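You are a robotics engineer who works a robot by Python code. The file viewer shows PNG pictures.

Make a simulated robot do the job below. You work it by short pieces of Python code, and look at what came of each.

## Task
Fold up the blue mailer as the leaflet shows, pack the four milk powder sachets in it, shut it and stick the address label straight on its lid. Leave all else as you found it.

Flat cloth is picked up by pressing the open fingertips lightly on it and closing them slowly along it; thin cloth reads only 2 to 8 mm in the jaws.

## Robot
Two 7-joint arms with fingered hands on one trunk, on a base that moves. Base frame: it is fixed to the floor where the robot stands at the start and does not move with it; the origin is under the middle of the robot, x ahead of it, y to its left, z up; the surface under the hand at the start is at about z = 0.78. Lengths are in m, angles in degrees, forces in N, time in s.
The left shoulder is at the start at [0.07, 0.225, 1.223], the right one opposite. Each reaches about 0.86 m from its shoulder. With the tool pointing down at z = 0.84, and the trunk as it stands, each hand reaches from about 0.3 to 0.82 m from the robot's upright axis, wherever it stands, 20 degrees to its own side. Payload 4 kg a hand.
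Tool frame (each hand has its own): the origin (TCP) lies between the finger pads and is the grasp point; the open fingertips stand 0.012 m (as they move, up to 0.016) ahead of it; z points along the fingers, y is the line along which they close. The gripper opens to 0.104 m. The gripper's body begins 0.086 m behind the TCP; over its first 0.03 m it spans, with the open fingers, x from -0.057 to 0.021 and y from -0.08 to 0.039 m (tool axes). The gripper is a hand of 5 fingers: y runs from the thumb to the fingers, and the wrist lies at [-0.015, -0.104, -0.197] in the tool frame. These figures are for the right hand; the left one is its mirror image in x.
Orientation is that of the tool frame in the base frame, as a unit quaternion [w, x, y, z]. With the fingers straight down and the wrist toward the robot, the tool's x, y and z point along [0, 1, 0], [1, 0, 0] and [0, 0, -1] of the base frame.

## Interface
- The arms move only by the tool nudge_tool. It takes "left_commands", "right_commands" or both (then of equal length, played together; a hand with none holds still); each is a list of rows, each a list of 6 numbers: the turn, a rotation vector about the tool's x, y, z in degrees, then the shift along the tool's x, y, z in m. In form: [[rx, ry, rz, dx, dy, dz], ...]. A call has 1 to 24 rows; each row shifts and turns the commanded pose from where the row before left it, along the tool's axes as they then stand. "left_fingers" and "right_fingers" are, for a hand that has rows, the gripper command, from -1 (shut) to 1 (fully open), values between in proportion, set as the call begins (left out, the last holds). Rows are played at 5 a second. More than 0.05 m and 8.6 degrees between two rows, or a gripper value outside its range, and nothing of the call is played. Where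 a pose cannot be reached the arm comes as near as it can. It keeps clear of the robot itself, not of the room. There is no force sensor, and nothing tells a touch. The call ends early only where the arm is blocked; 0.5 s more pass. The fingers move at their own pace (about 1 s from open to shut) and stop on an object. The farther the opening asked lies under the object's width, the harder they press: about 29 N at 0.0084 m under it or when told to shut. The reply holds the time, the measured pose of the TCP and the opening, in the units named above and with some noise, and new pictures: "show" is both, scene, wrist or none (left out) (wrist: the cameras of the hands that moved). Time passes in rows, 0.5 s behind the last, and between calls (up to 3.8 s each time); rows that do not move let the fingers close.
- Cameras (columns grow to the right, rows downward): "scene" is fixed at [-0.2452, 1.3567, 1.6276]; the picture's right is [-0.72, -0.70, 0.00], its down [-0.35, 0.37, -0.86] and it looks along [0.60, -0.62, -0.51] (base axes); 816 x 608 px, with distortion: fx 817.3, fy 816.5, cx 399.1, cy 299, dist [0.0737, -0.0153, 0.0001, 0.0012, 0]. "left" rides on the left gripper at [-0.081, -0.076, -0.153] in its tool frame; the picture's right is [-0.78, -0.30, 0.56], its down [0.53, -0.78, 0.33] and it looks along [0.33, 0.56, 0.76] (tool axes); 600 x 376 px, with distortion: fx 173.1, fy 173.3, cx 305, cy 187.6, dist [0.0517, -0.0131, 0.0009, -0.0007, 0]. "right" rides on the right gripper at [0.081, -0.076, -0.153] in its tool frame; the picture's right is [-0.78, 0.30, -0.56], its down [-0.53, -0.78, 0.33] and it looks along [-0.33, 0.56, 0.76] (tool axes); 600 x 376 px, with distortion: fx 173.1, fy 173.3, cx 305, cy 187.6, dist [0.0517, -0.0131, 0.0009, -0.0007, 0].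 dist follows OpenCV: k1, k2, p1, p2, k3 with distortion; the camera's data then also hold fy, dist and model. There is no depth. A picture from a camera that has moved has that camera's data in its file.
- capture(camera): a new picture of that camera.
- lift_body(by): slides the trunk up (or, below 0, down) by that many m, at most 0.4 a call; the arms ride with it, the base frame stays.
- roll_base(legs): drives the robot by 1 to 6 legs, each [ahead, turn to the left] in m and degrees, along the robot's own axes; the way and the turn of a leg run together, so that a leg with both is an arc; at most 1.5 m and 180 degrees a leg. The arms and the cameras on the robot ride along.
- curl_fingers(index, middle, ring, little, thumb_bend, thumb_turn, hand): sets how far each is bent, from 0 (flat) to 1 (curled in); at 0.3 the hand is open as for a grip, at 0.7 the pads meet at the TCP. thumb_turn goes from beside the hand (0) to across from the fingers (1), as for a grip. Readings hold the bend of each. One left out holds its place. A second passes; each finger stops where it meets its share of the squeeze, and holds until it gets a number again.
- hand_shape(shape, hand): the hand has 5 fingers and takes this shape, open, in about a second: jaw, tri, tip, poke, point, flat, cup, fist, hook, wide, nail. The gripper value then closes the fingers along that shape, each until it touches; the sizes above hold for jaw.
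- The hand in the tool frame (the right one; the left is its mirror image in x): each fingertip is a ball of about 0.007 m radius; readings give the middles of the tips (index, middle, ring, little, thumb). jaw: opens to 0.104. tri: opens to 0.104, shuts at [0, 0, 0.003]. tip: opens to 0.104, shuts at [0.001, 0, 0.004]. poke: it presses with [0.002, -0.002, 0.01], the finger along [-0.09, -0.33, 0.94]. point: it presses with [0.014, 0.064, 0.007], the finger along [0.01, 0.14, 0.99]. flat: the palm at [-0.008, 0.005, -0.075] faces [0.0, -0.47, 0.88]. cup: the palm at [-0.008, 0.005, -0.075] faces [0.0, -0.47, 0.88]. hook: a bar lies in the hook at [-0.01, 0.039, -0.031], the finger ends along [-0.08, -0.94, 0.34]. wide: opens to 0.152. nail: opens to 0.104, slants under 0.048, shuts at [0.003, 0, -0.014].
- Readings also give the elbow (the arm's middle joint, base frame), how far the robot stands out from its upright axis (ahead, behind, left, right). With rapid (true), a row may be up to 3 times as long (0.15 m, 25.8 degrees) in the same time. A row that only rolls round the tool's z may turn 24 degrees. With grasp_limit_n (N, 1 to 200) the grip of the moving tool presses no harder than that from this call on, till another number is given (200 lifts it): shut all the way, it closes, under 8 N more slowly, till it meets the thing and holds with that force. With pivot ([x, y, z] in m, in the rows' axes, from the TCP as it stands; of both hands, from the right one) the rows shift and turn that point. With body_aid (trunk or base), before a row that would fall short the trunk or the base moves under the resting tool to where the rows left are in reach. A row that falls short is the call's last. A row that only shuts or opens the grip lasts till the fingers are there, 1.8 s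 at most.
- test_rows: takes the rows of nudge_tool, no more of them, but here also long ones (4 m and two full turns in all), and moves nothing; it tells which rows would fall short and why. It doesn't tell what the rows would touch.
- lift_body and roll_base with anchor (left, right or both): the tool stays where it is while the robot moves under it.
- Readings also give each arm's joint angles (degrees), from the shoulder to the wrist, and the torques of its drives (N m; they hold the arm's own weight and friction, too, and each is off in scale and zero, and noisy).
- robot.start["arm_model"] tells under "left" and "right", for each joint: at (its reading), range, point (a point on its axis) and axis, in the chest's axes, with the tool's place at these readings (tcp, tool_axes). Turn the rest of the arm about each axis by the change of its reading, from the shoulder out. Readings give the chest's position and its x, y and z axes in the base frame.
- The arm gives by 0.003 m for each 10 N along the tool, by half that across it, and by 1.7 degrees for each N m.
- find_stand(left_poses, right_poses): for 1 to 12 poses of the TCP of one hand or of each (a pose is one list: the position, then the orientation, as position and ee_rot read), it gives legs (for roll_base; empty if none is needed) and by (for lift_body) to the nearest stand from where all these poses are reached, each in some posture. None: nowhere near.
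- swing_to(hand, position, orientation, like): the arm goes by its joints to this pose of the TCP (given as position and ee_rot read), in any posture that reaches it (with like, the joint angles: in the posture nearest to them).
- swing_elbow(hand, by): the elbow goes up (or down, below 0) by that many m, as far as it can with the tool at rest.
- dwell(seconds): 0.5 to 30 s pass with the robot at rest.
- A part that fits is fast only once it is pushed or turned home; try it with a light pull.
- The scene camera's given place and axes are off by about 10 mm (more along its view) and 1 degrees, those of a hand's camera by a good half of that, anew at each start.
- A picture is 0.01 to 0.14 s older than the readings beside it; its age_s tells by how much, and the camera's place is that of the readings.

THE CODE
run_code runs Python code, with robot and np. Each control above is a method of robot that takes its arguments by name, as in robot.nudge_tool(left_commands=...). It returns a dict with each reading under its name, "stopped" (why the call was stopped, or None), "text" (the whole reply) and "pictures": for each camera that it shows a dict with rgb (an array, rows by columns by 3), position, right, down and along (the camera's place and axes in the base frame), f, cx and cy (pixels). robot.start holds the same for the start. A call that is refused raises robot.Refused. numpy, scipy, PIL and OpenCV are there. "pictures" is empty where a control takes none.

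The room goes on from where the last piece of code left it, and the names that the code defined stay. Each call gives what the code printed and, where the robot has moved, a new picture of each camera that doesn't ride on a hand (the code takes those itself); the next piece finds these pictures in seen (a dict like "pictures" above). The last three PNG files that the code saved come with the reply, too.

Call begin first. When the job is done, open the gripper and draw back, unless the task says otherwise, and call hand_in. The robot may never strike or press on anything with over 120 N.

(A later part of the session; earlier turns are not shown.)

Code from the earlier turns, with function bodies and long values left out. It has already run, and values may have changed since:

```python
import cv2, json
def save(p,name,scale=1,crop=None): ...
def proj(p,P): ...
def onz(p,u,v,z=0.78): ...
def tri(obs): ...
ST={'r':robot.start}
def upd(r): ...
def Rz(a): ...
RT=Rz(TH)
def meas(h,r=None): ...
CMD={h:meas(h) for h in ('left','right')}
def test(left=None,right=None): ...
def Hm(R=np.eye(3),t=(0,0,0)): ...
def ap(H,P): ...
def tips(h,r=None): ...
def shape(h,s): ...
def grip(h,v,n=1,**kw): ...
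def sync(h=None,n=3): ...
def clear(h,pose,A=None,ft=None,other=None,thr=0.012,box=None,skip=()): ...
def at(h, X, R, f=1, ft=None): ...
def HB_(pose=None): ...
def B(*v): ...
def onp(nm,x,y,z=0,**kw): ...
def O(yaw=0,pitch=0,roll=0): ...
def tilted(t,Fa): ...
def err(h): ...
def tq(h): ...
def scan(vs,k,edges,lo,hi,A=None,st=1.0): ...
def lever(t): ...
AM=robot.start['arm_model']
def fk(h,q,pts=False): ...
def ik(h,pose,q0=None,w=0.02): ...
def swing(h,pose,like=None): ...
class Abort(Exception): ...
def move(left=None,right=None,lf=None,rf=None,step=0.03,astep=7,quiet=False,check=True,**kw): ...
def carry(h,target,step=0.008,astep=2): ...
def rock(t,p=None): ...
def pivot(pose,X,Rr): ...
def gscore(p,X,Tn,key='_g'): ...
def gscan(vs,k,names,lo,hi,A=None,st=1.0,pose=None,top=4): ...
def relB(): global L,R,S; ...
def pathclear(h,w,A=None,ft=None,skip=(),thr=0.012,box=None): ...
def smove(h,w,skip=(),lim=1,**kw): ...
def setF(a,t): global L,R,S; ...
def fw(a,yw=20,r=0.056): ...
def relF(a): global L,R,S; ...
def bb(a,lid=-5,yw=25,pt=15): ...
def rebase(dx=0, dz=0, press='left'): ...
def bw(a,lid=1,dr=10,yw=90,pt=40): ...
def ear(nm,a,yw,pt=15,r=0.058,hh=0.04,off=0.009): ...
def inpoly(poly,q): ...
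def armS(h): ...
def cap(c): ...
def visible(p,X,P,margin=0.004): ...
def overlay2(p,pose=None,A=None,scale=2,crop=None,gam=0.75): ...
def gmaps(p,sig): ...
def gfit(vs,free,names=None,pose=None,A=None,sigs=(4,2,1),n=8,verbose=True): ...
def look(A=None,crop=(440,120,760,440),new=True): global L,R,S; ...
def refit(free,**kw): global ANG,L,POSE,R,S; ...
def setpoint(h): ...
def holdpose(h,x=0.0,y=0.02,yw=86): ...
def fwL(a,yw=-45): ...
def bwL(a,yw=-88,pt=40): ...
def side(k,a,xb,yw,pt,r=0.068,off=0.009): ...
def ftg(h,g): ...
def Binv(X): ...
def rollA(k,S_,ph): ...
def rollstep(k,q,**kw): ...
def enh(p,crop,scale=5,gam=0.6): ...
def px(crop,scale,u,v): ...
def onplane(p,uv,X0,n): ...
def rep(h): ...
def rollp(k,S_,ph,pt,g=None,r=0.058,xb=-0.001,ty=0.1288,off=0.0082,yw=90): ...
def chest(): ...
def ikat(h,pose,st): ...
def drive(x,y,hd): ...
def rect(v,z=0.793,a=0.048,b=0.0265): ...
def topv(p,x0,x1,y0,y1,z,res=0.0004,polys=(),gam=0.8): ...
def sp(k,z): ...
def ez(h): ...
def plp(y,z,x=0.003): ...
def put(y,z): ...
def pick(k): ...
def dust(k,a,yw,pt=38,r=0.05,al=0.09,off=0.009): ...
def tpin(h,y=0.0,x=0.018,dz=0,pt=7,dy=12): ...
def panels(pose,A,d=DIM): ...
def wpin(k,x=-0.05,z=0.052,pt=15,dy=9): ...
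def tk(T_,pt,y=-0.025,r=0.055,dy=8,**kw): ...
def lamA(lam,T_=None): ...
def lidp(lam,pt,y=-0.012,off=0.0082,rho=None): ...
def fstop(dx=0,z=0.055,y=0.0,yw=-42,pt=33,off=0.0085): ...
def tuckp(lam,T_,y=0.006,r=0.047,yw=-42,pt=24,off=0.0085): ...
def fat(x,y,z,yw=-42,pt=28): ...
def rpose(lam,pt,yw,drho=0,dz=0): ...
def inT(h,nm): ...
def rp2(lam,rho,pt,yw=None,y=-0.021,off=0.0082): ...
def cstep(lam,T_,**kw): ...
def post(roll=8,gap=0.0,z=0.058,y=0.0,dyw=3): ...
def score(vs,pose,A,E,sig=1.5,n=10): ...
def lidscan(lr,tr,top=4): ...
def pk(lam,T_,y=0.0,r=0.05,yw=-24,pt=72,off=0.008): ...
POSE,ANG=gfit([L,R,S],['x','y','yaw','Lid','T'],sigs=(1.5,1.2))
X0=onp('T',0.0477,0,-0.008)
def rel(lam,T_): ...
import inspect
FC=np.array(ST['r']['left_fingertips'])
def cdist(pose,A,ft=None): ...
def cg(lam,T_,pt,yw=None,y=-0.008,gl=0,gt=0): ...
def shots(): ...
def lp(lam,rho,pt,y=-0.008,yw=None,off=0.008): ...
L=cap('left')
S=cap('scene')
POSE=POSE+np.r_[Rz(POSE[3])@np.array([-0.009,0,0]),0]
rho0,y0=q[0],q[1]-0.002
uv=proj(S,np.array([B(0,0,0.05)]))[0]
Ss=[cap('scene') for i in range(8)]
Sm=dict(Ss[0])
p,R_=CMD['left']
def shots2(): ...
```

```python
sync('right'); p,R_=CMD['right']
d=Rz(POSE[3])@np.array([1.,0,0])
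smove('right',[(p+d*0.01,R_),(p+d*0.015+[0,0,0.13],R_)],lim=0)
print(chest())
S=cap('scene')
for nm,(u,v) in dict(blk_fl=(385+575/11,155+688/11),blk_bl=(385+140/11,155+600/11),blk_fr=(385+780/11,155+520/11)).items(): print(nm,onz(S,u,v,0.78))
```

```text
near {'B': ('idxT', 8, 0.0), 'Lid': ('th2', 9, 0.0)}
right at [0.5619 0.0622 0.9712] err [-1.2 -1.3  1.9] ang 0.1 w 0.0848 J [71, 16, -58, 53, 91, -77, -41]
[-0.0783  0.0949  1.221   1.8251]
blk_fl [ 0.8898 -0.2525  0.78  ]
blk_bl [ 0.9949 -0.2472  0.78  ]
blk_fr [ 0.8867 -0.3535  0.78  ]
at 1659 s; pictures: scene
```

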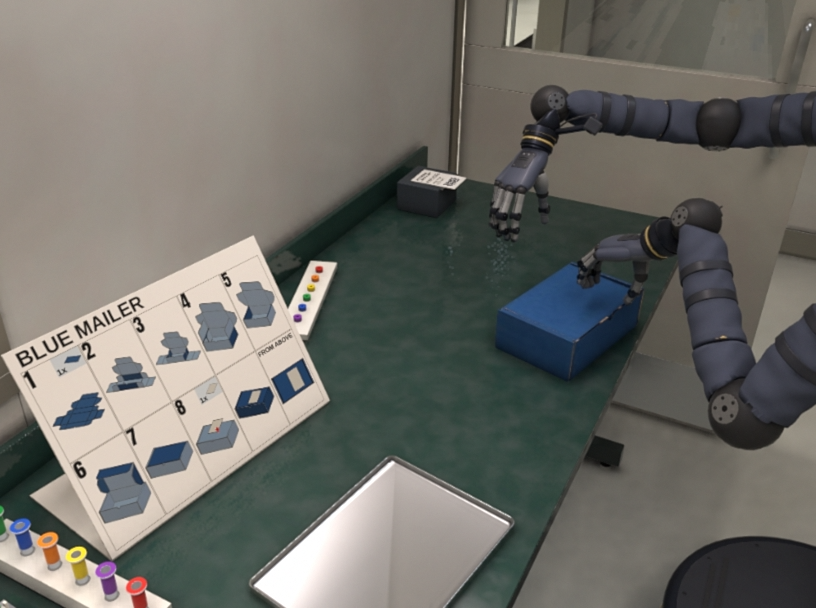

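```python
G=(np.array([0.868,-0.30,0.85]),O(0,60))
for st in [(0.04,-0.1,1.22,0),(0.04,-0.1,1.10,0),(0.04,-0.1,1.0,0),(0.04,-0.05,1.1,0),(0.04,0.0,1.1,0),(0.04,-0.1,1.1,15),(0.0,-0.1,1.1,15),(0.04,-0.1,1.15,20)]:
    print(st,ikat('right',G,np.array(st)), ikat('right',(G[0],O(0,70)),np.array(st)))
print(AM['right']['range'])
print()
for st in [(-0.08,0.095,1.22,2),(-0.08,0.095,1.15,2),(0.04,-0.1,1.15,15),(-0.08,0.0,1.2,10)]:
  for bx,by,yw in [(0.52,0.08,0),(0.52,0.08,15),(0.58,0.05,10)]:
    P_=(np.array([bx,by,0.92])+Rz(yw)@np.array([-0.04,-0.02,0]),O(yw,62))
    Pl=(np.array([bx,by,0.875])+Rz(yw)@np.array([0.045,-0.02,0]),O(yw-70,20))
    print(st,bx,by,yw,ikat('right',P_,np.array(st)),ikat('left',Pl,np.array(st)))
```

```text
(0.04, -0.1, 1.22, 0) ([53, -1, -4, 7, 5, 36, -2], 3.5) ([52, 0, -9, 7, 11, 42, -3], 18.0)
(0.04, -0.1, 1.1, 0) ([47, 18, -44, 54, -76, -24, 117], 0.0) ([42, 6, -19, 45, 38, 24, -22], 0.0)
(0.04, -0.1, 1.0, 0) ([47, 16, -29, 68, -37, -21, 67], 0.0) ([49, 20, -40, 63, -77, -25, 114], 0.0)
(0.04, -0.05, 1.1, 0) ([40, 8, -7, 54, 28, 4, -17], 0.0) ([43, 13, -23, 45, 40, 25, -16], 0.0)
(0.04, 0.0, 1.1, 0) ([41, 16, -15, 51, 32, 7, -9], 0.0) ([44, 18, -25, 41, 35, 26, -5], 0.0)
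(0.04, -0.1, 1.1, 15) ([32, 38, -32, 73, -61, -29, 107], 0.0) ([33, 38, -39, 66, -85, -38, 132], 0.0)
(0.0, -0.1, 1.1, 15) ([40, 35, -36, 61, -70, -26, 116], 0.0) ([43, 34, -46, 52, -90, -38, 142], 0.0)
(0.04, -0.1, 1.15, 20) ([21, 13, 15, 70, 26, 4, -20], 0.0) ([21, 19, 5, 61, 33, 23, -18], 0.2)
[[-66.0, 170.0], [-23.0, 147.0], [-147.0, 147.0], [2.0, 144.0], [-164.0, 164.0], [-115.0, 115.0], [-172.0, 172.0]]

(-0.08, 0.095, 1.22, 2) 0.52 0.08 0 ([15, 20, -57, 102, -75, -60, 91], 0.0) ([47, 3, -33, 56, 70, -59, -57], 0.0)
(-0.08, 0.095, 1.22, 2) 0.52 0.08 15 ([-7, -3, -14, 105, 3, 0, -8], 0.0) ([42, 7, -36, 69, 57, -50, -34], 0.0)
(-0.08, 0.095, 1.22, 2) 0.58 0.05 10 ([16, 23, -44, 97, -75, -35, 99], 0.0) ([56, -6, -31, 35, 68, -49, -58], 0.0)
(-0.08, 0.095, 1.15, 2) 0.52 0.08 0 ([17, 19, -54, 113, -65, -61, 76], 0.0) ([51, 4, -33, 64, 69, -65, -47], 0.0)
(-0.08, 0.095, 1.15, 2) 0.52 0.08 15 ([14, 28, -46, 116, -57, -39, 79], 0.0) ([46, 8, -35, 76, 55, -58, -26], 0.0)
(-0.08, 0.095, 1.15, 2) 0.58 0.05 10 ([20, 26, -43, 107, -56, -38, 81], 0.0) ([58, -3, -32, 46, 64, -55, -46], 0.0)
(0.04, -0.1, 1.15, 15) 0.52 0.08 0 ([16, -1, -71, 104, -83, -87, 71], 0.0) ([40, 18, -30, 86, 80, -77, -51], 0.0)
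(0.04, -0.1, 1.15, 15) 0.52 0.08 15 ([13, 11, -67, 115, -76, -71, 72], 0.0) ([36, 22, -30, 95, 71, -67, -36], 0.0)
(0.04, -0.1, 1.15, 15) 0.58 0.05 10 ([16, 13, -61, 113, -72, -70, 74], 0.0) ([45, 12, -32, 77, 72, -69, -46], 0.0)
(-0.08, 0.0, 1.2, 10) 0.52 0.08 0 ([18, 13, -59, 100, -74, -70, 84], 0.0) ([52, 1, -31, 49, 75, -67, -66], 0.0)
(-0.08, 0.0, 1.2, 10) 0.52 0.08 15 ([16, 22, -54, 106, -70, -51, 89], 0.0) ([46, 6, -34, 64, 65, -57, -46], 0.0)
(-0.08, 0.0, 1.2, 10) 0.58 0.05 10 ([20, 22, -51, 99, -68, -50, 91], 0.0) ([63, -8, -29, 24, 75, -55, -71], 0.0)
at 1659 s; pictures: none, as the robot has not moved
```

```python
ANG.update(F=90,Lid=91,T=89,DL=90,DR=90)
def thp(x,y,z=0.045,pt=55,yw=-20): return at('left',B(x,y,z),O(yw,pt),4,FC)
a1=thp(-0.105,-0.03,0.10); a2=thp(-0.098,-0.03); a3=thp(-0.086,-0.03)
smove('left',[a1,a2])
move(left=[a3,(a3[0]+Rz(-8)@np.array([0.04,0,0]),a3[1])],step=0.004)
POSE=POSE+np.r_[Rz(-8)@np.array([0.035,0,0]),10]
L=cap('left');R=cap('right');S=cap('scene')
POSE,ANG=gfit([L,R,S],['x','y','yaw'],sigs=(8,4,2,1))
shots()
```

```text
left at [0.3689 0.084  0.8585] err [-0.5  1.   0.6] ang 0.3 w 0.0542 J [-5, 18, -50, 108, -86, -29, 93]
left at [0.4198 0.0745 0.858 ] err [-0.9  0.   0.1] ang 0.4 w 0.0552 J [1, 14, -48, 101, -81, -26, 91]
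gfit 3.28 {'x': 0.4914, 'y': 0.0896, 'yaw': -10.8}
at 1664 s; pictures: scene, a.png, c.png
```

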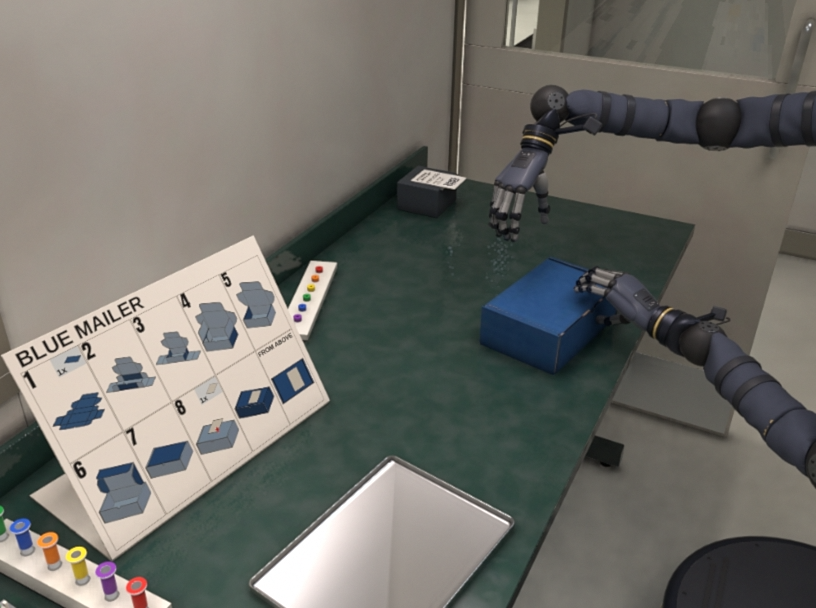

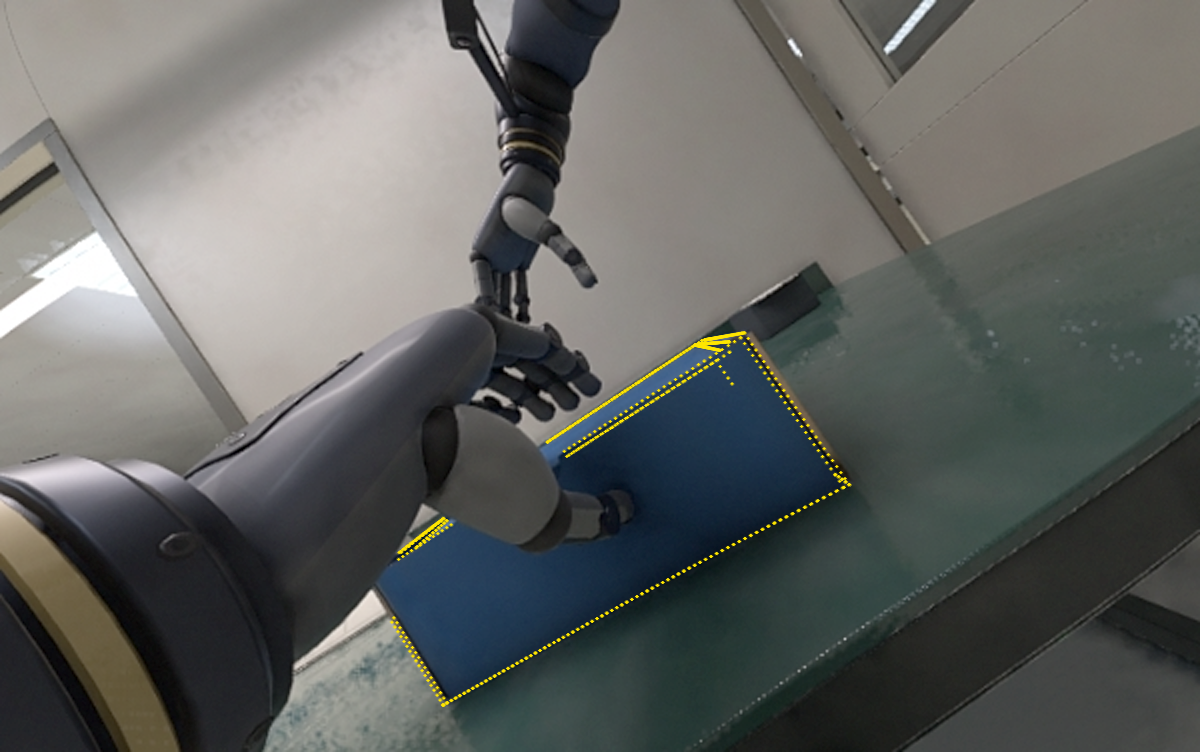

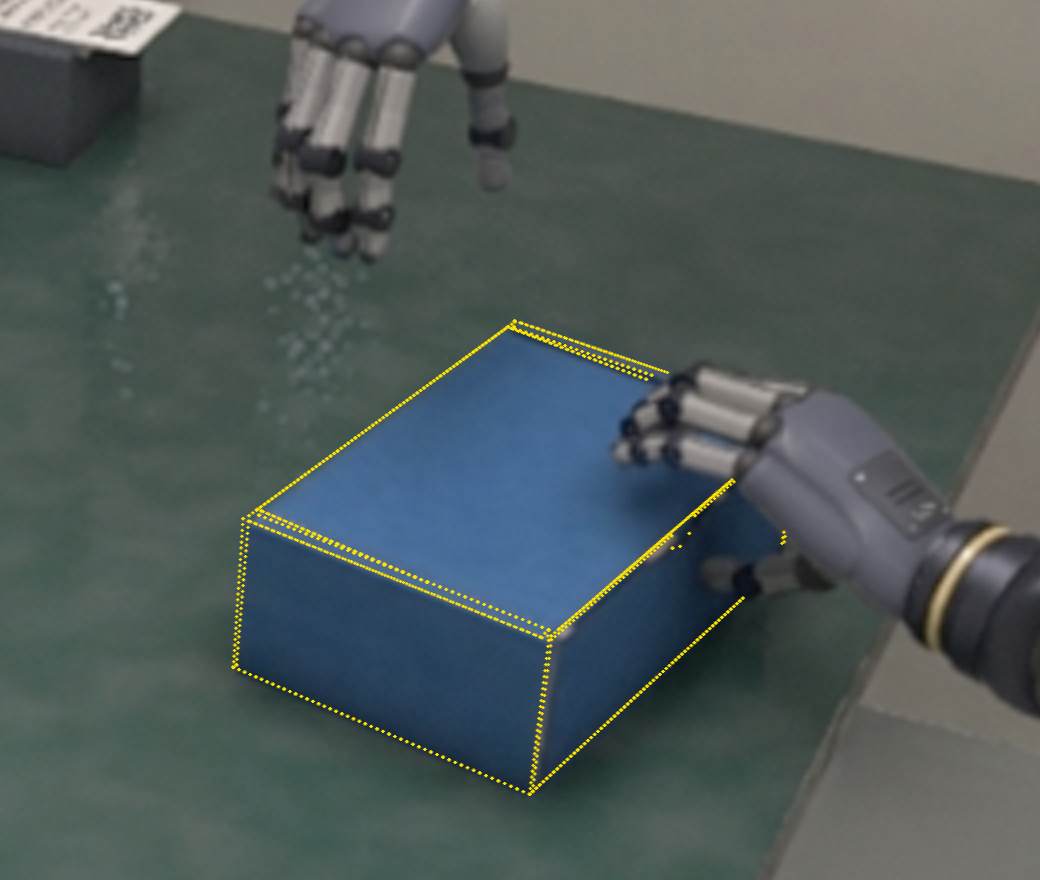

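```python
print(RT.T@np.array(ST['r']['left_elbow']) if 'left_elbow' in ST['r'] else [k for k in ST['r'] if 'elb' in k])
a1=thp(-0.098,-0.035); a2=thp(-0.098,-0.085); a3=thp(-0.086,-0.085)
smove('left',[a1,a2],lim=-3)
move(left=[a3,(a3[0]+Rz(0)@np.array([0.055,0,0]),a3[1])],step=0.004)
POSE=POSE+np.r_[0.03,0.0,0,16]
L=cap('left');R=cap('right');S=cap('scene')
POSE,ANG=gfit([L,R,S],['x','y','yaw'],sigs=(8,4,2,1))
shots()
```

```text
[0.0036 0.3867 0.8987]
near {'F': ('thT', -2, 0.0), 'T': ('thT', 2, 0.0)}
left at [0.3944 0.0194 0.8574] err [-1.3  0.7 -0.5] ang 0.2 w 0.0539 J [0, 8, -52, 98, -85, -31, 88]
left at [0.4609 0.0163 0.8581] err [-1.6 -0.1  0.2] ang 0.3 w 0.0547 J [8, 4, -49, 89, -82, -27, 90]
gfit 3.13 {'x': 0.5289, 'y': 0.0974, 'yaw': 0.6}
at 1669 s; pictures: scene, a.png, c.png
```

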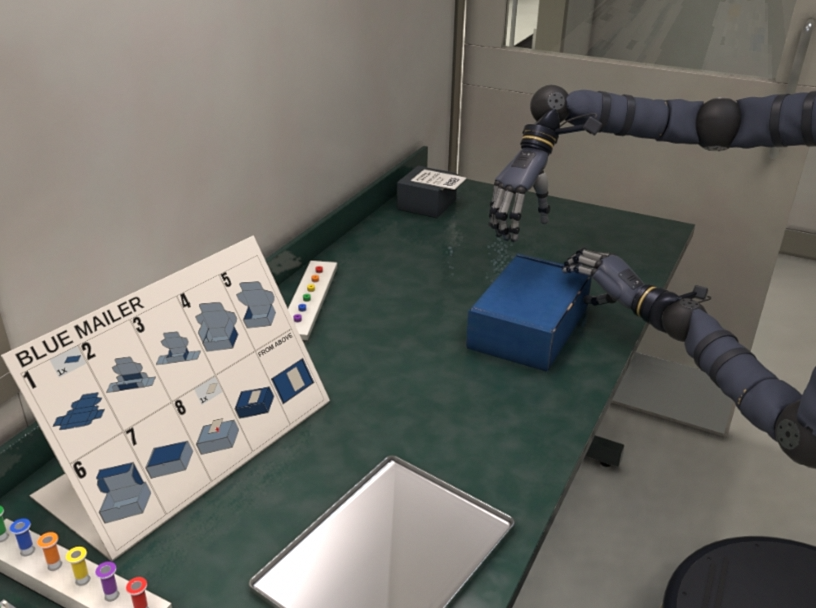

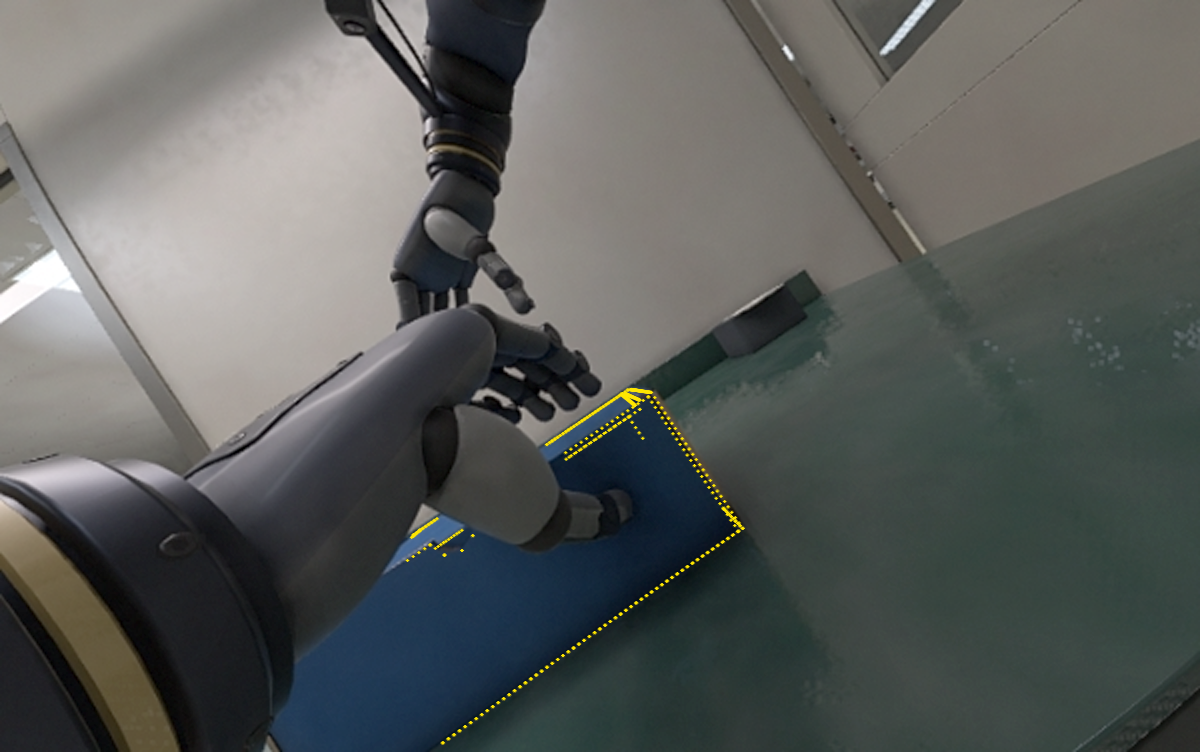

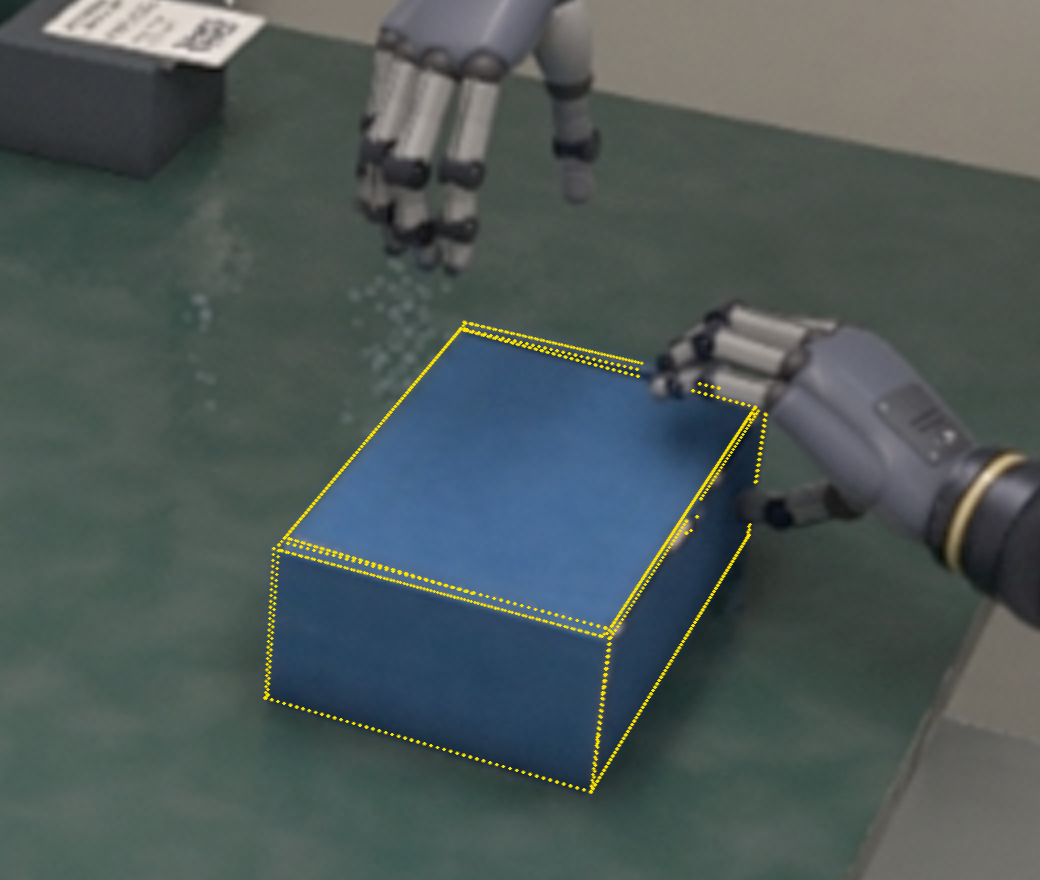

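```python
p,R_=CMD['left']
move(left=[(p+[-0.02,0,0],R_),(p+[-0.05,0.02,0.10],R_),(np.array([0.40,0.28,1.02]),O(-20,45))])
def z7(u,v): return np.array([180+(u+.5)/7-.5,320+(v+.5)/7-.5])
bx=np.float32([z7(642,412),z7(860,268),z7(938,437),z7(722,588)])
W_,H_=0.243,0.157; sc=3000; mg=60
dst=np.float32([[0,0],[W_,0],[W_,H_],[0,H_]])*sc+mg
Hh=cv2.getPerspectiveTransform(bx,dst)
im=cv2.warpPerspective(Sm['rgb'],Hh,(int(W_*sc+2*mg),int(H_*sc+2*mg)),flags=cv2.INTER_CUBIC); save(im,'a.png')
g=im[...,0].astype(float)
def cross(pr):
    th=(pr.max()+pr.min())/2; s=np.sign(pr-th); return [i for i in range(len(s)-1) if s[i]!=s[i+1]]
print('cols',(np.array(cross(g[200:400].mean(0)))-mg)/sc); print('rows',(np.array(cross(g[:,430:560].mean(1)))-mg)/sc)
```

```text
left at [0.4008 0.2801 1.0199] err [ 0.8  0.1 -0.1] ang 0.7 w 0.0548 J [6, 61, -30, 138, -10, -36, 64]
cols [-0.002   0.1027  0.1783  0.2423]
rows [-0.0023  0.0203  0.136   0.1577]
at 1673 s; pictures: scene, a.png
```

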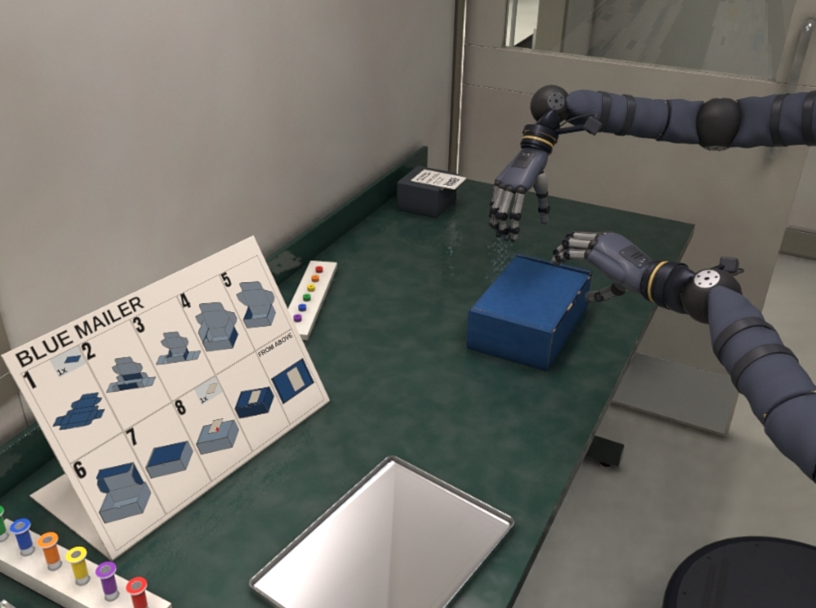

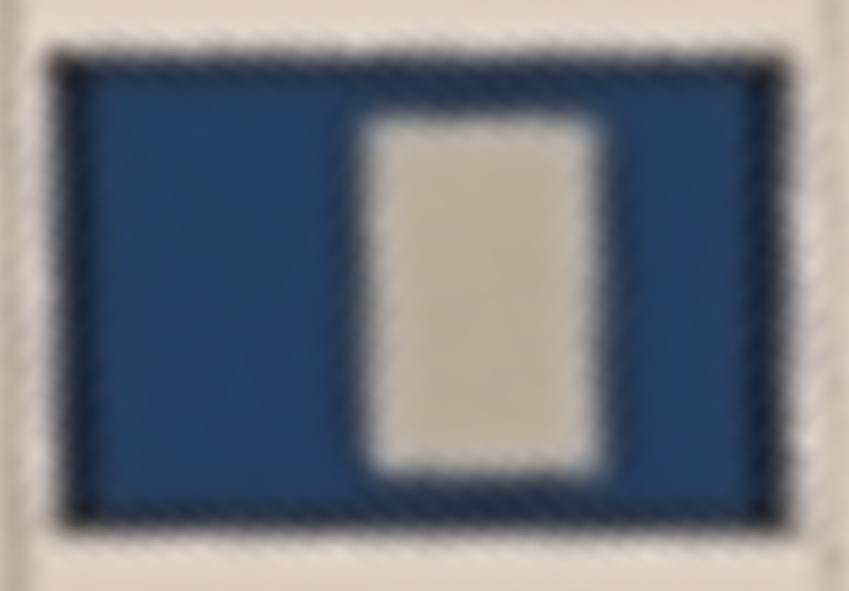

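```python
smove('right',[(np.array([0.53,-0.05,1.02]),O(45,20)),(np.array([0.48,-0.18,1.08]),O(10,50))])
smove('left',(np.array([0.40,0.30,1.13]),O(-15,55)))
print(RT.T@np.array(ST['r']['left_elbow']),RT.T@np.array(ST['r']['right_elbow']))
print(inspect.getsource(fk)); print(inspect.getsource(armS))
print([ (k,ST['r'][k]) for k in ST['r'] if 'stand' in k])
```

```text
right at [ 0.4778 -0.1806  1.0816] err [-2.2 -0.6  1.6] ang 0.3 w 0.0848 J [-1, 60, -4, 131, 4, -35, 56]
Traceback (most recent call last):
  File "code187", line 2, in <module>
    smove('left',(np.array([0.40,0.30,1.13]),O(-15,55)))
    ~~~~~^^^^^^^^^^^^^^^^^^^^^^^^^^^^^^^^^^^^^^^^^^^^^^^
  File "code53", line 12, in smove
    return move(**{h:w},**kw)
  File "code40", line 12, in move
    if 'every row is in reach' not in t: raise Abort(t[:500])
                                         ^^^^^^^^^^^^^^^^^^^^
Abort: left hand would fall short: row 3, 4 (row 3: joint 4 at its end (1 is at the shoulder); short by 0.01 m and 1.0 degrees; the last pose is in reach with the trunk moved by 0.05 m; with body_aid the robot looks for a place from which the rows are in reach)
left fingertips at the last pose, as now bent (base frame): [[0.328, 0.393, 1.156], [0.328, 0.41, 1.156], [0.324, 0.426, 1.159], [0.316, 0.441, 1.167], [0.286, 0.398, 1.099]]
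at 1676 s; pictures: scene
```

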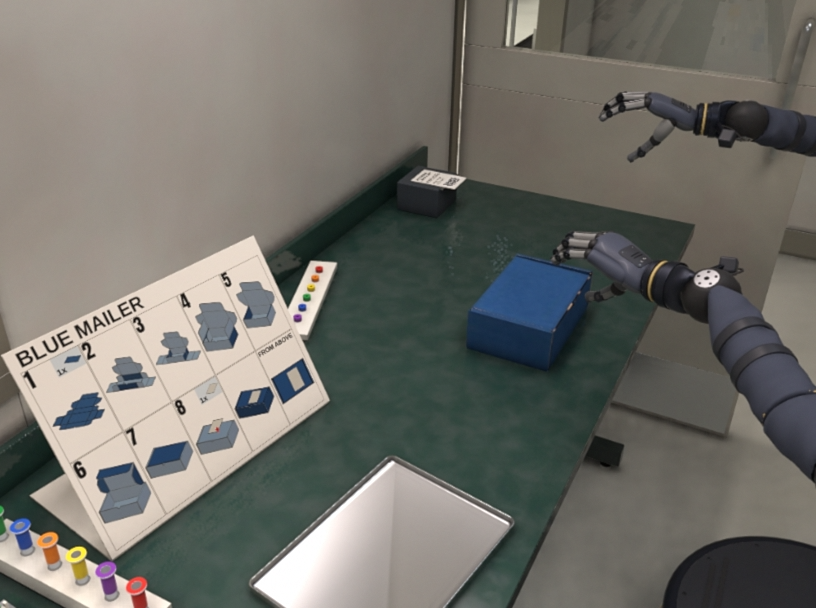

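```python
smove('left',(np.array([0.46,0.30,1.12]),O(-15,55)))
print(RT.T@np.array(ST['r']['left_elbow']),RT.T@np.array(ST['r']['right_elbow']))
print([ (k,ST['r'][k]) for k in ST['r'] if 'stand' in k or 'out' in k])
```

```text
left at [0.4598 0.2986 1.1197] err [-0.2 -1.4 -0.3] ang 0.4 w 0.0548 J [22, 58, -28, 135, -4, -41, 63]
[0.0587 0.6001 1.0566] [ 0.0222 -0.4123  1.0554]
[("left joints allow a turn about the tool's z of", [40.0, -110.0]), ('stands out', [0.595, 0.27, 0.577, 0.592])]
at 1677 s; pictures: scene
```

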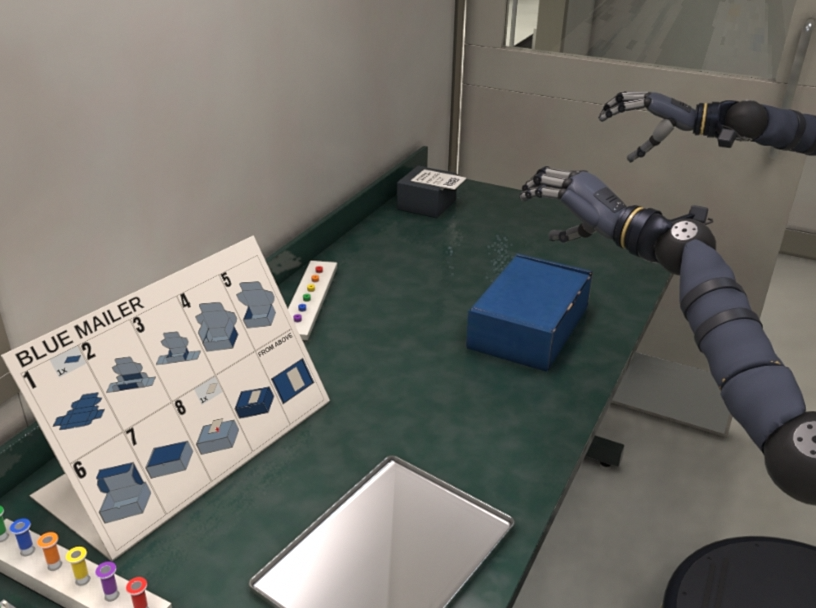

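```python
def elb(h,pose,st):
    c=chest(); Hn=Hm(Rz(c[3]),c[:3])@np.linalg.inv(Hm(Rz(st[3]),st[:3]))
    q,e=ik(h,(ap(Hn,pose[0])[0],Hn[:3,:3]@pose[1])); Ps=fk(h,q,True)[2]
    return np.round(q).astype(int).tolist(),round(e,1),ap(np.linalg.inv(Hn),Ps[[1,3,5]]).round(3).tolist()
G=(np.array([0.872,-0.30,0.85]),O(0,62))
for st in [(0.03,-0.05,1.15,0),(0.03,-0.05,1.15,10),(0.03,-0.05,1.18,10),(0.03,-0.05,1.2,15),(0.03,0,1.17,10),(0.03,-0.1,1.2,10)]:
    print(st,elb('right',G,np.array(st)))
```

```text
(0.03, -0.05, 1.15, 0) ([48, 11, -27, 32, 38, 24, -10], 0.0, [[0.1, -0.275, 1.15], [0.353, -0.328, 0.944], [0.649, -0.315, 0.85]])
(0.03, -0.05, 1.15, 10) ([34, 22, -15, 51, 50, 18, -24], 0.0, [[0.138, -0.26, 1.15], [0.345, -0.344, 0.906], [0.649, -0.315, 0.85]])
(0.03, -0.05, 1.18, 10) ([36, 22, -20, 43, 46, 24, -16], 0.0, [[0.138, -0.26, 1.18], [0.353, -0.34, 0.942], [0.649, -0.315, 0.85]])
(0.03, -0.05, 1.2, 15) ([31, 27, -18, 44, 50, 27, -16], 0.0, [[0.156, -0.249, 1.2], [0.358, -0.342, 0.956], [0.649, -0.315, 0.85]])
(0.03, 0, 1.17, 10) ([37, 27, -21, 42, 41, 23, -6], 0.0, [[0.138, -0.21, 1.17], [0.352, -0.317, 0.943], [0.649, -0.315, 0.85]])
(0.03, -0.1, 1.2, 10) ([38, 16, -22, 37, 49, 28, -20], 0.0, [[0.138, -0.31, 1.2], [0.362, -0.356, 0.961], [0.649, -0.315, 0.85]])
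at 1677 s; pictures: none, as the robot has not moved
```

```python
drive(0.03,-0.04,10)
print(meas('left')[0],meas('right')[0])
v1=(np.array([0.78,-0.33,0.99]),O(0,25))
print(ik('right',v1)); test(right=v1);
```

```text
[[0, -52.57290283069864], [0.17391641275245406, 0], [0, 60.746108318363646]]
[ 0.0283 -0.0407  1.2209 10.1065] 
[0.5334 0.2377 1.1201] [ 0.6209 -0.2327  1.0807]
(array([ 33.883 ,  44.462 , -18.3001,  88.9853,  24.6928, -52.6306,  27.7079]), 0.003483430274020256)
every row is in reach
right fingertips at the last pose, as now bent (base frame): [[0.883, -0.087, 1.007], [0.888, -0.103, 1.007], [0.891, -0.12, 1.01], [0.889, -0.136, 1.024], [0.798, -0.116, 0.966]]
at 1685 s; pictures: scene
```

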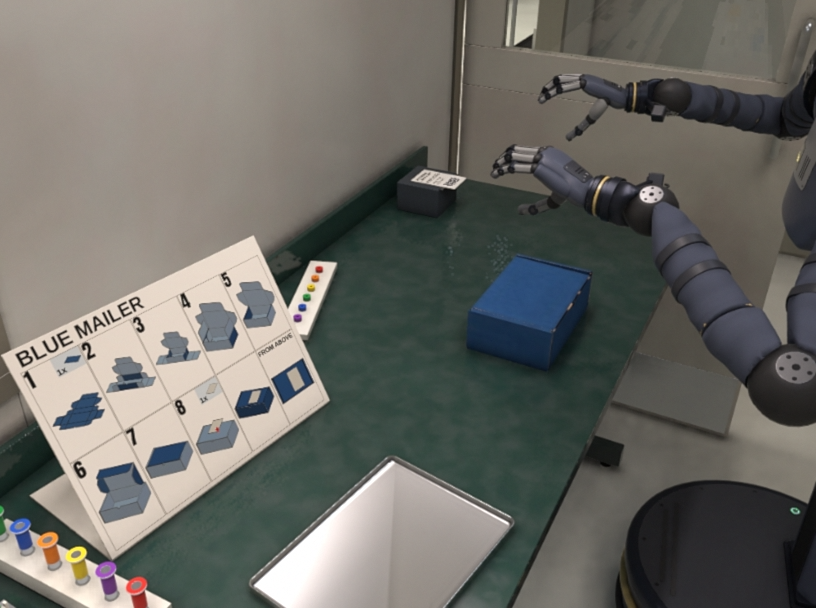

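```python
upd(robot.lift_body(by=-0.04)); sync()
v1=(np.array([0.80,-0.36,0.93]),O(0,35))
move(right=v1); R1=cap('right')
v2=(np.array([0.90,-0.39,0.94]),O(0,10))
move(right=[(np.array([0.82,-0.38,0.97]),O(0,25)),v2]); R2=cap('right')
def crp(p,X,w=70,h=55,sc=8,gam=0.8):
    uv=proj(p,np.array([X]))[0]; c=(max(0,int(uv[0]-w)),max(0,int(uv[1]-h)),int(uv[0]+w),int(uv[1]+h)); print(c,sc); return enh(p,c,sc,gam)
X0=[0.91,-0.30,0.84]
save(crp(R1,X0),'a.png'); save(crp(R2,X0,80,70,7),'b.png')
```

```text
right at [ 0.7981 -0.359   0.9303] err [-1.9  1.   0.3] ang 0.3 w 0.0848 J [32, 51, -26, 84, 16, -33, 42]
Traceback (most recent call last):
  File "code191", line 5, in <module>
    move(right=[(np.array([0.82,-0.38,0.97]),O(0,25)),v2]); R2=cap('right')
    ~~~~^^^^^^^^^^^^^^^^^^^^^^^^^^^^^^^^^^^^^^^^^^^^^^^^^^
  File "code40", line 12, in move
    if 'every row is in reach' not in t: raise Abort(t[:500])
                                         ^^^^^^^^^^^^^^^^^^^^
Abort: right hand would fall short: row 5 (row 5: the arm is stretched; short by 0.004 m and 1.0 degrees; no clear posture reaches the last pose from here; it does with the base 0.1 m ahead and 0.0 to the left; it does with the tool turned by [-14.0, -26.0, -4.0] degrees about the base axes; with body_aid the robot looks for a place from which the rows are in reach)
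right fingertips at the last pose, as now bent (base frame): [[1.017, -0.11, 0.943], [1.022, -0.127, 0.943], [1.026, -0.143, 0.947], [1.02
at 1690 s; pictures: scene
```

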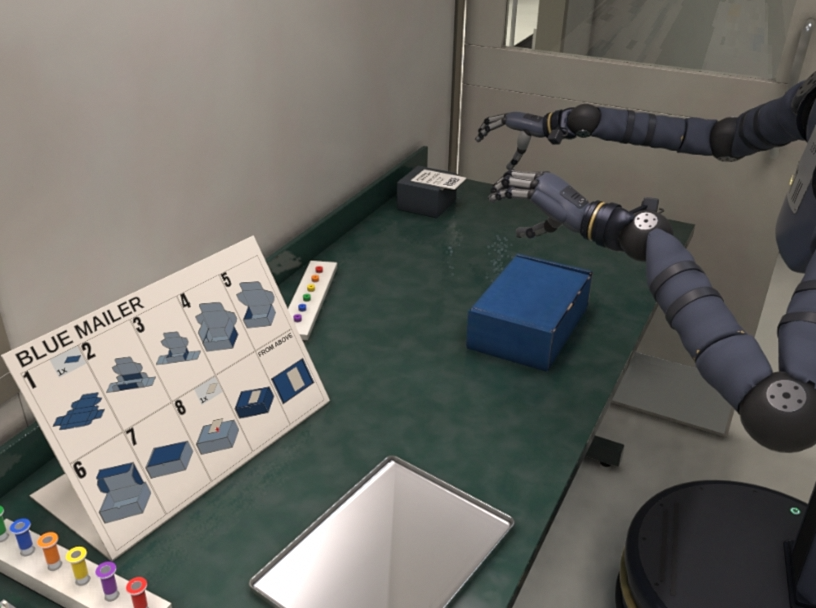

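```python
v2=(np.array([0.87,-0.385,0.935]),O(0,22))
move(right=v2); R2=cap('right')
def crp(p,X,w=70,h=55,sc=8,gam=0.8):
    uv=proj(p,np.array([X]))[0]; c=(max(0,int(uv[0]-w)),max(0,int(uv[1]-h)),int(uv[0]+w),int(uv[1]+h)); print(c,sc); return enh(p,c,sc,gam)
X0=[0.91,-0.30,0.84]
save(crp(R1,X0),'a.png'); save(crp(R2,X0,80,70,7),'b.png')
```

```text
right at [ 0.8702 -0.3827  0.9346] err [ 0.2  2.3 -0.4] ang 0.3 w 0.0848 J [58, 43, -41, 52, 46, -37, 13]
(165, 141, 305, 251) 8
(129, 134, 289, 274) 7
at 1691 s; pictures: scene, a.png, b.png
```

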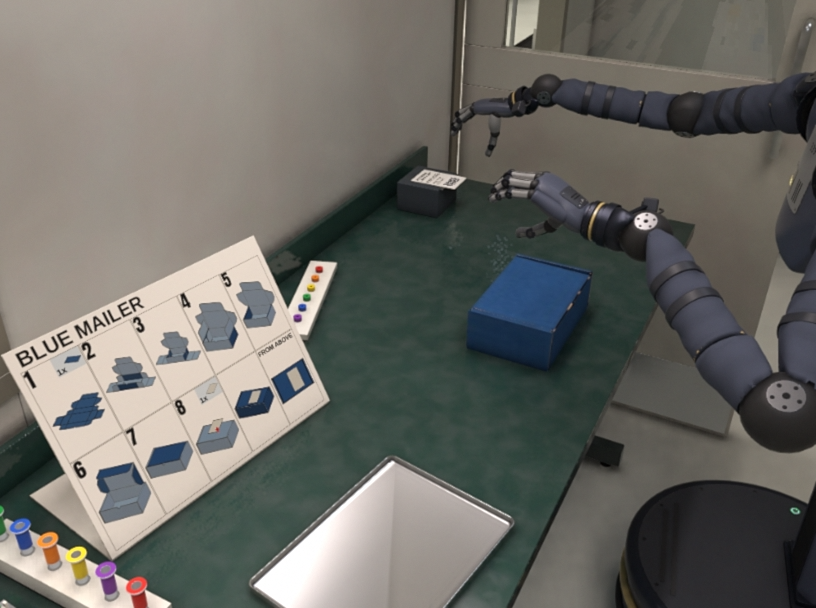

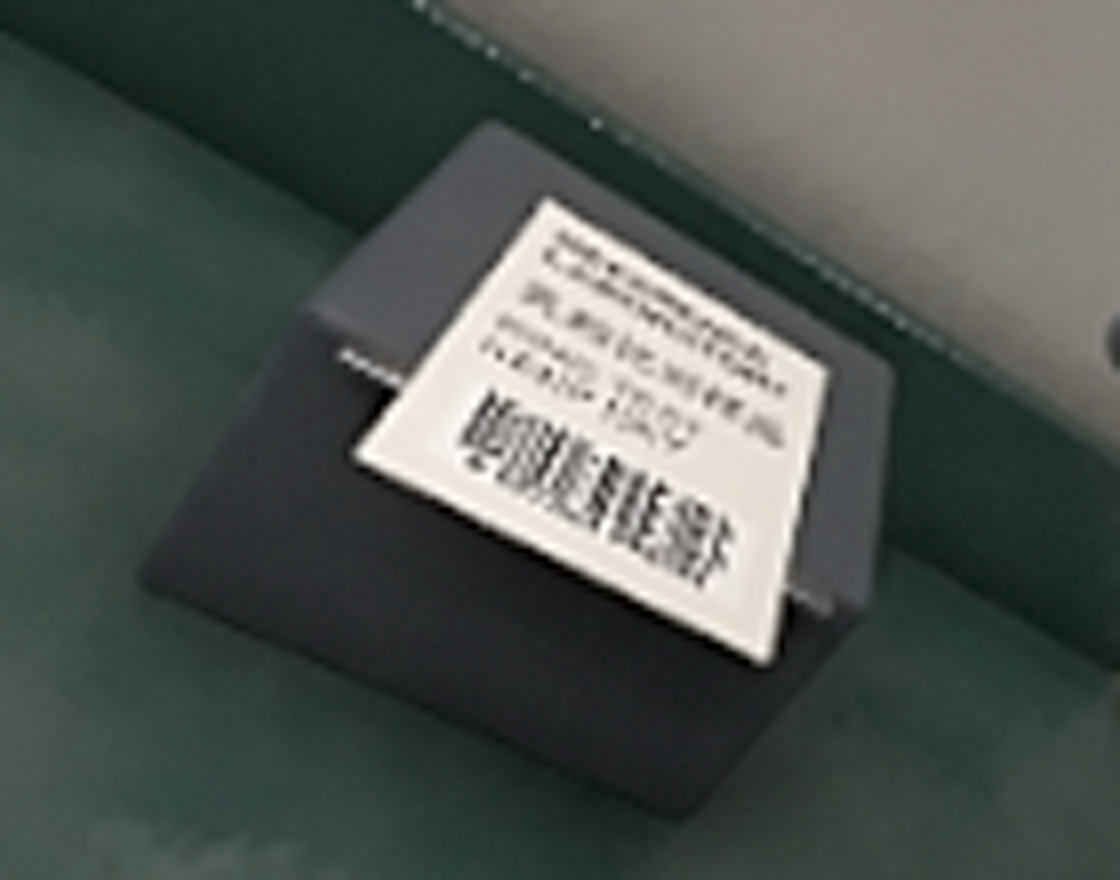

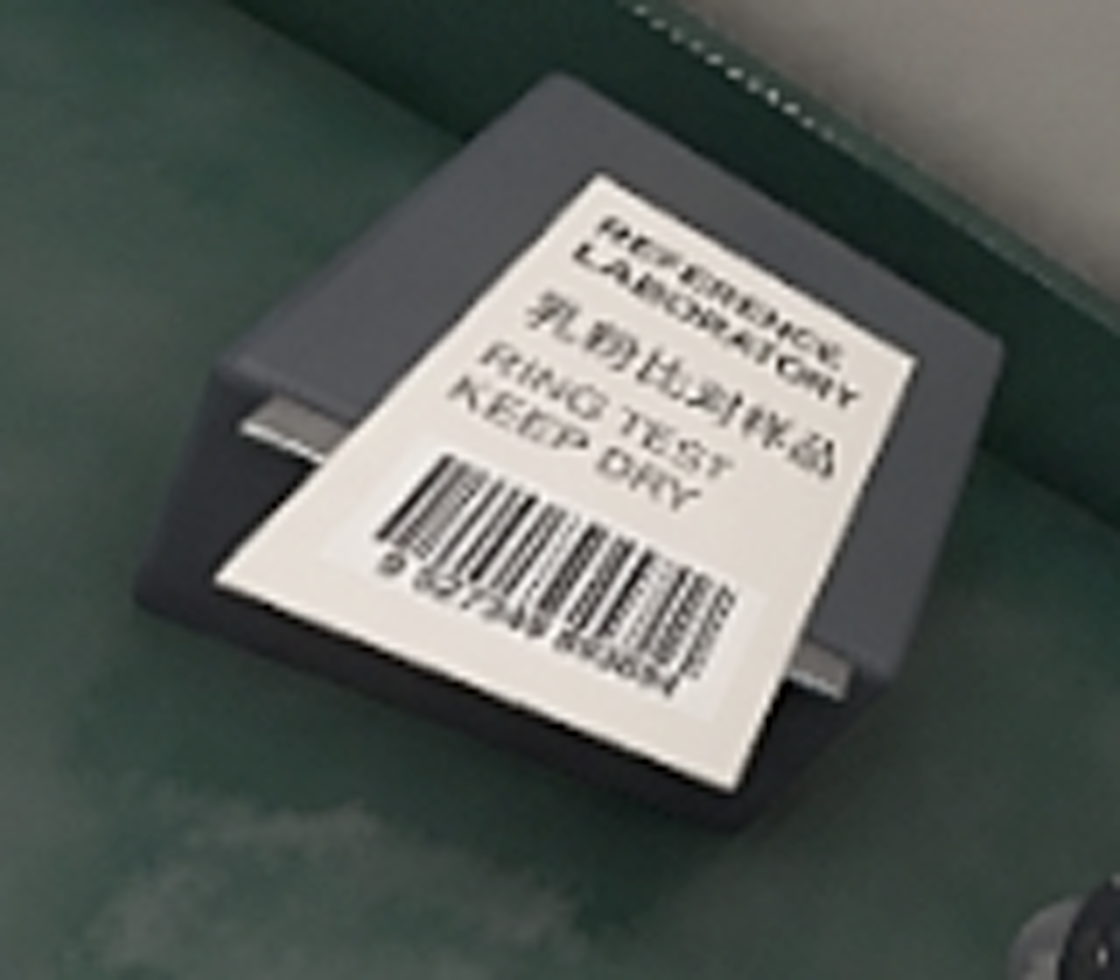

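```python
def zc(c,sc): return lambda u,v:(c[0]+(u+.5)/sc-.5,c[1]+(v+.5)/sc-.5)
f1=zc((165,141),8); f2=zc((129,134),7); fs=zc((385,155),11)
pts=dict(NL=((354,460),(214,582),(757,383)),NR=((771,668),(736,793),(900,250)),FR=((831,368),(917,358),(432,152)),FL=((548,195),(599,172),(278,282)),
 pl_L=((338,356),(240,430),(635,388)),pl_R=((830,612),(846,698),None),bt_NL=((303,310),(213,368),(592,385)),bt_NR=((868,612),(895,678),None),bt_FL=((488,116),(557,68),(135,300)),bt_FR=((893,368),(1005,342),(370,115)),bb_NL=((138,584),(132,598),(575,688)),bb_NR=((685,823),(728,835),(780,520)))
Q={}
for k,(a,b,c) in pts.items():
    X,e=tri([(R1,*f1(*a)),(R2,*f2(*b))]); s=''
    if c: X3,e3=tri([(R1,*f1(*a)),(R2,*f2(*b)),(Sm,*fs(*c))]); s=str(X3.round(4))+str(np.round(np.array(e3)*1000,1))
    Q[k]=X; print(k,X.round(4),np.round(np.array(e)*1000,1),s)
print(np.linalg.norm(Q['NL']-Q['NR']),np.linalg.norm(Q['FL']-Q['FR']),np.linalg.norm(Q['NL']-Q['FL']),np.linalg.norm(Q['NR']-Q['FR']))
```

```text
NL [ 0.8614 -0.2712  0.8513] [0.2 0.2] [ 0.8597 -0.2715  0.8527][0.2 0.8 0.7]
NR [ 0.8639 -0.3494  0.8513] [0.2 0.2] [ 0.8608 -0.3486  0.8542][0.5 1.2 0.8]
FR [ 0.9804 -0.3449  0.8534] [0.5 0.5] [ 0.9738 -0.3439  0.8573][0.8 1.4 0.6]
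FL [ 0.9768 -0.2669  0.8542] [0.1 0.1] [ 0.9735 -0.2672  0.8555][0.2 1.2 1.3]
pl_L [ 0.8852 -0.2583  0.8508] [0.2 0.2] [ 0.8829 -0.2588  0.8522][0.1 1.1 1.2]
pl_R [ 0.8902 -0.3601  0.8501] [0.4 0.4] 
bt_NL [ 0.8937 -0.2488  0.8498] [0.1 0.1] [ 0.8888 -0.2501  0.8542][1.  1.4 0.6]
bt_NR [ 0.9007 -0.3691  0.8476] [0.4 0.4] 
bt_FL [ 1.0057 -0.2441  0.8498] [0. 0.] [ 0.9975 -0.2455  0.8542][0.7 1.6 1. ]
bt_FR [ 1.0108 -0.3647  0.8489] [0.2 0.2] [ 0.9991 -0.3623  0.8553][0.9 2.1 1.2]
bb_NL [ 0.896  -0.249   0.7759] [0.6 0.6] [ 0.8908 -0.2503  0.7821][1.  1.7 0.8]
bb_NR [ 0.8979 -0.3672  0.7776] [0.8 0.8] [ 0.8969 -0.3674  0.776 ][1.8 2.  3.4]
0.07823844949366897 0.07813330145771753 0.11557417526875179 0.11660239513597821
at 1691 s; pictures: none, as the robot has not moved
```

```python
LY=2.2; LN=np.array([0.8615,-0.3100,0.8520]); ux=Rz(LY)@np.array([1.,0,0])
move(right=(np.array([0.79,-0.33,0.93]),O(2,45)),quiet=True)
shape('right','tri'); grip('right',-1,n=6); print(np.array(ST['r']['right_fingertips']).round(4), ST['r']['right_width'])
FTS=np.array(ST['r']['right_fingertips'])
grip('right',-0.3,n=5); print(np.array(ST['r']['right_fingertips']).round(4), ST['r']['right_width'])
FTO=np.array(ST['r']['right_fingertips'])
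def gp(d,pt=62,dz=0,dy=0):
    R_=O(LY,pt); return (LN+ux*d+[0,dy,dz]-R_@np.array([0,0,0.003]),R_)
print(clear('right',gp(0.013),thr=0.05)); print(ik('right',gp(0.013)))
test(right=[gp(-0.05,dz=0.02),gp(-0.035),gp(0.013)]);
```

```text
[[ 0.0088  0.0022  0.0044]
 [-0.01    0.0001  0.0025]
 [-0.0253 -0.0074 -0.062 ]
 [-0.0364 -0.007  -0.0673]
 [ 0.0006  0.      0.0002]] 0.0002
[[ 0.0095  0.025   0.0041]
 [-0.0085  0.0243  0.0036]
 [-0.0246 -0.0079 -0.0556]
 [-0.0362 -0.0084 -0.0616]
 [ 0.0002 -0.0258  0.0032]] 0.036
{'table': ('wrist', 27)}
(array([ 37.693 ,  24.7217, -22.6789,  39.7612,  39.1601,  24.9401,  -4.8049]), 0.009667616602017102)
every row is in reach
right fingertips at the last pose, as now bent (base frame): [[0.935, -0.046, 0.872], [0.94, -0.063, 0.872], [0.881, -0.099, 0.871], [0.878, -0.112, 0.874], [0.914, -0.062, 0.828]]
at 1701 s; pictures: scene
```

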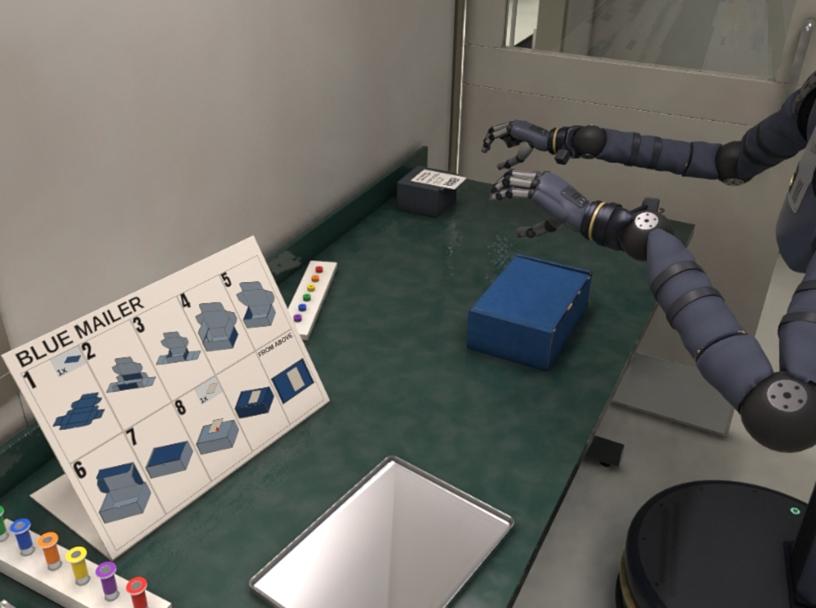

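```python
move(right=[gp(-0.05,dz=0.02),gp(-0.025)],step=0.015)
print(RT.T@np.array(ST['r']['right_elbow']))
R3=cap('right'); S=cap('scene')
def mark(p,Xs,X,w,h,sc,gam=0.8):
    uv=proj(p,np.array([X]))[0]; c=(max(0,int(uv[0]-w)),max(0,int(uv[1]-h)),int(uv[0]+w),int(uv[1]+h)); print(c,sc); im=enh(p,c,sc,gam).copy()
    for u in proj(p,np.array(Xs)): cv2.circle(im,(int((u[0]-c[0]+.5)*sc),int((u[1]-c[1]+.5)*sc)),4,(255,0,255),1,cv2.LINE_AA)
    return im
Xs=[Q[k] for k in ('NL','NR','pl_L','pl_R','bb_NL','bb_NR')]+list(tips('right'))
save(mark(R3,Xs,LN,90,70,6),'a.png'); save(mark(S,Xs,LN,70,50,8),'c.png')
```

```text
right at [ 0.8348 -0.3097  0.8521] err [ 0.9  1.4 -1.3] ang 0.3 w 0.036 J [27, 10, 17, 56, -38, 19, 39]
[ 0.3082 -0.285   0.9023]
(205, 145, 385, 285) 6
(389, 133, 529, 233) 8
at 1703 s; pictures: scene, a.png, c.png
```

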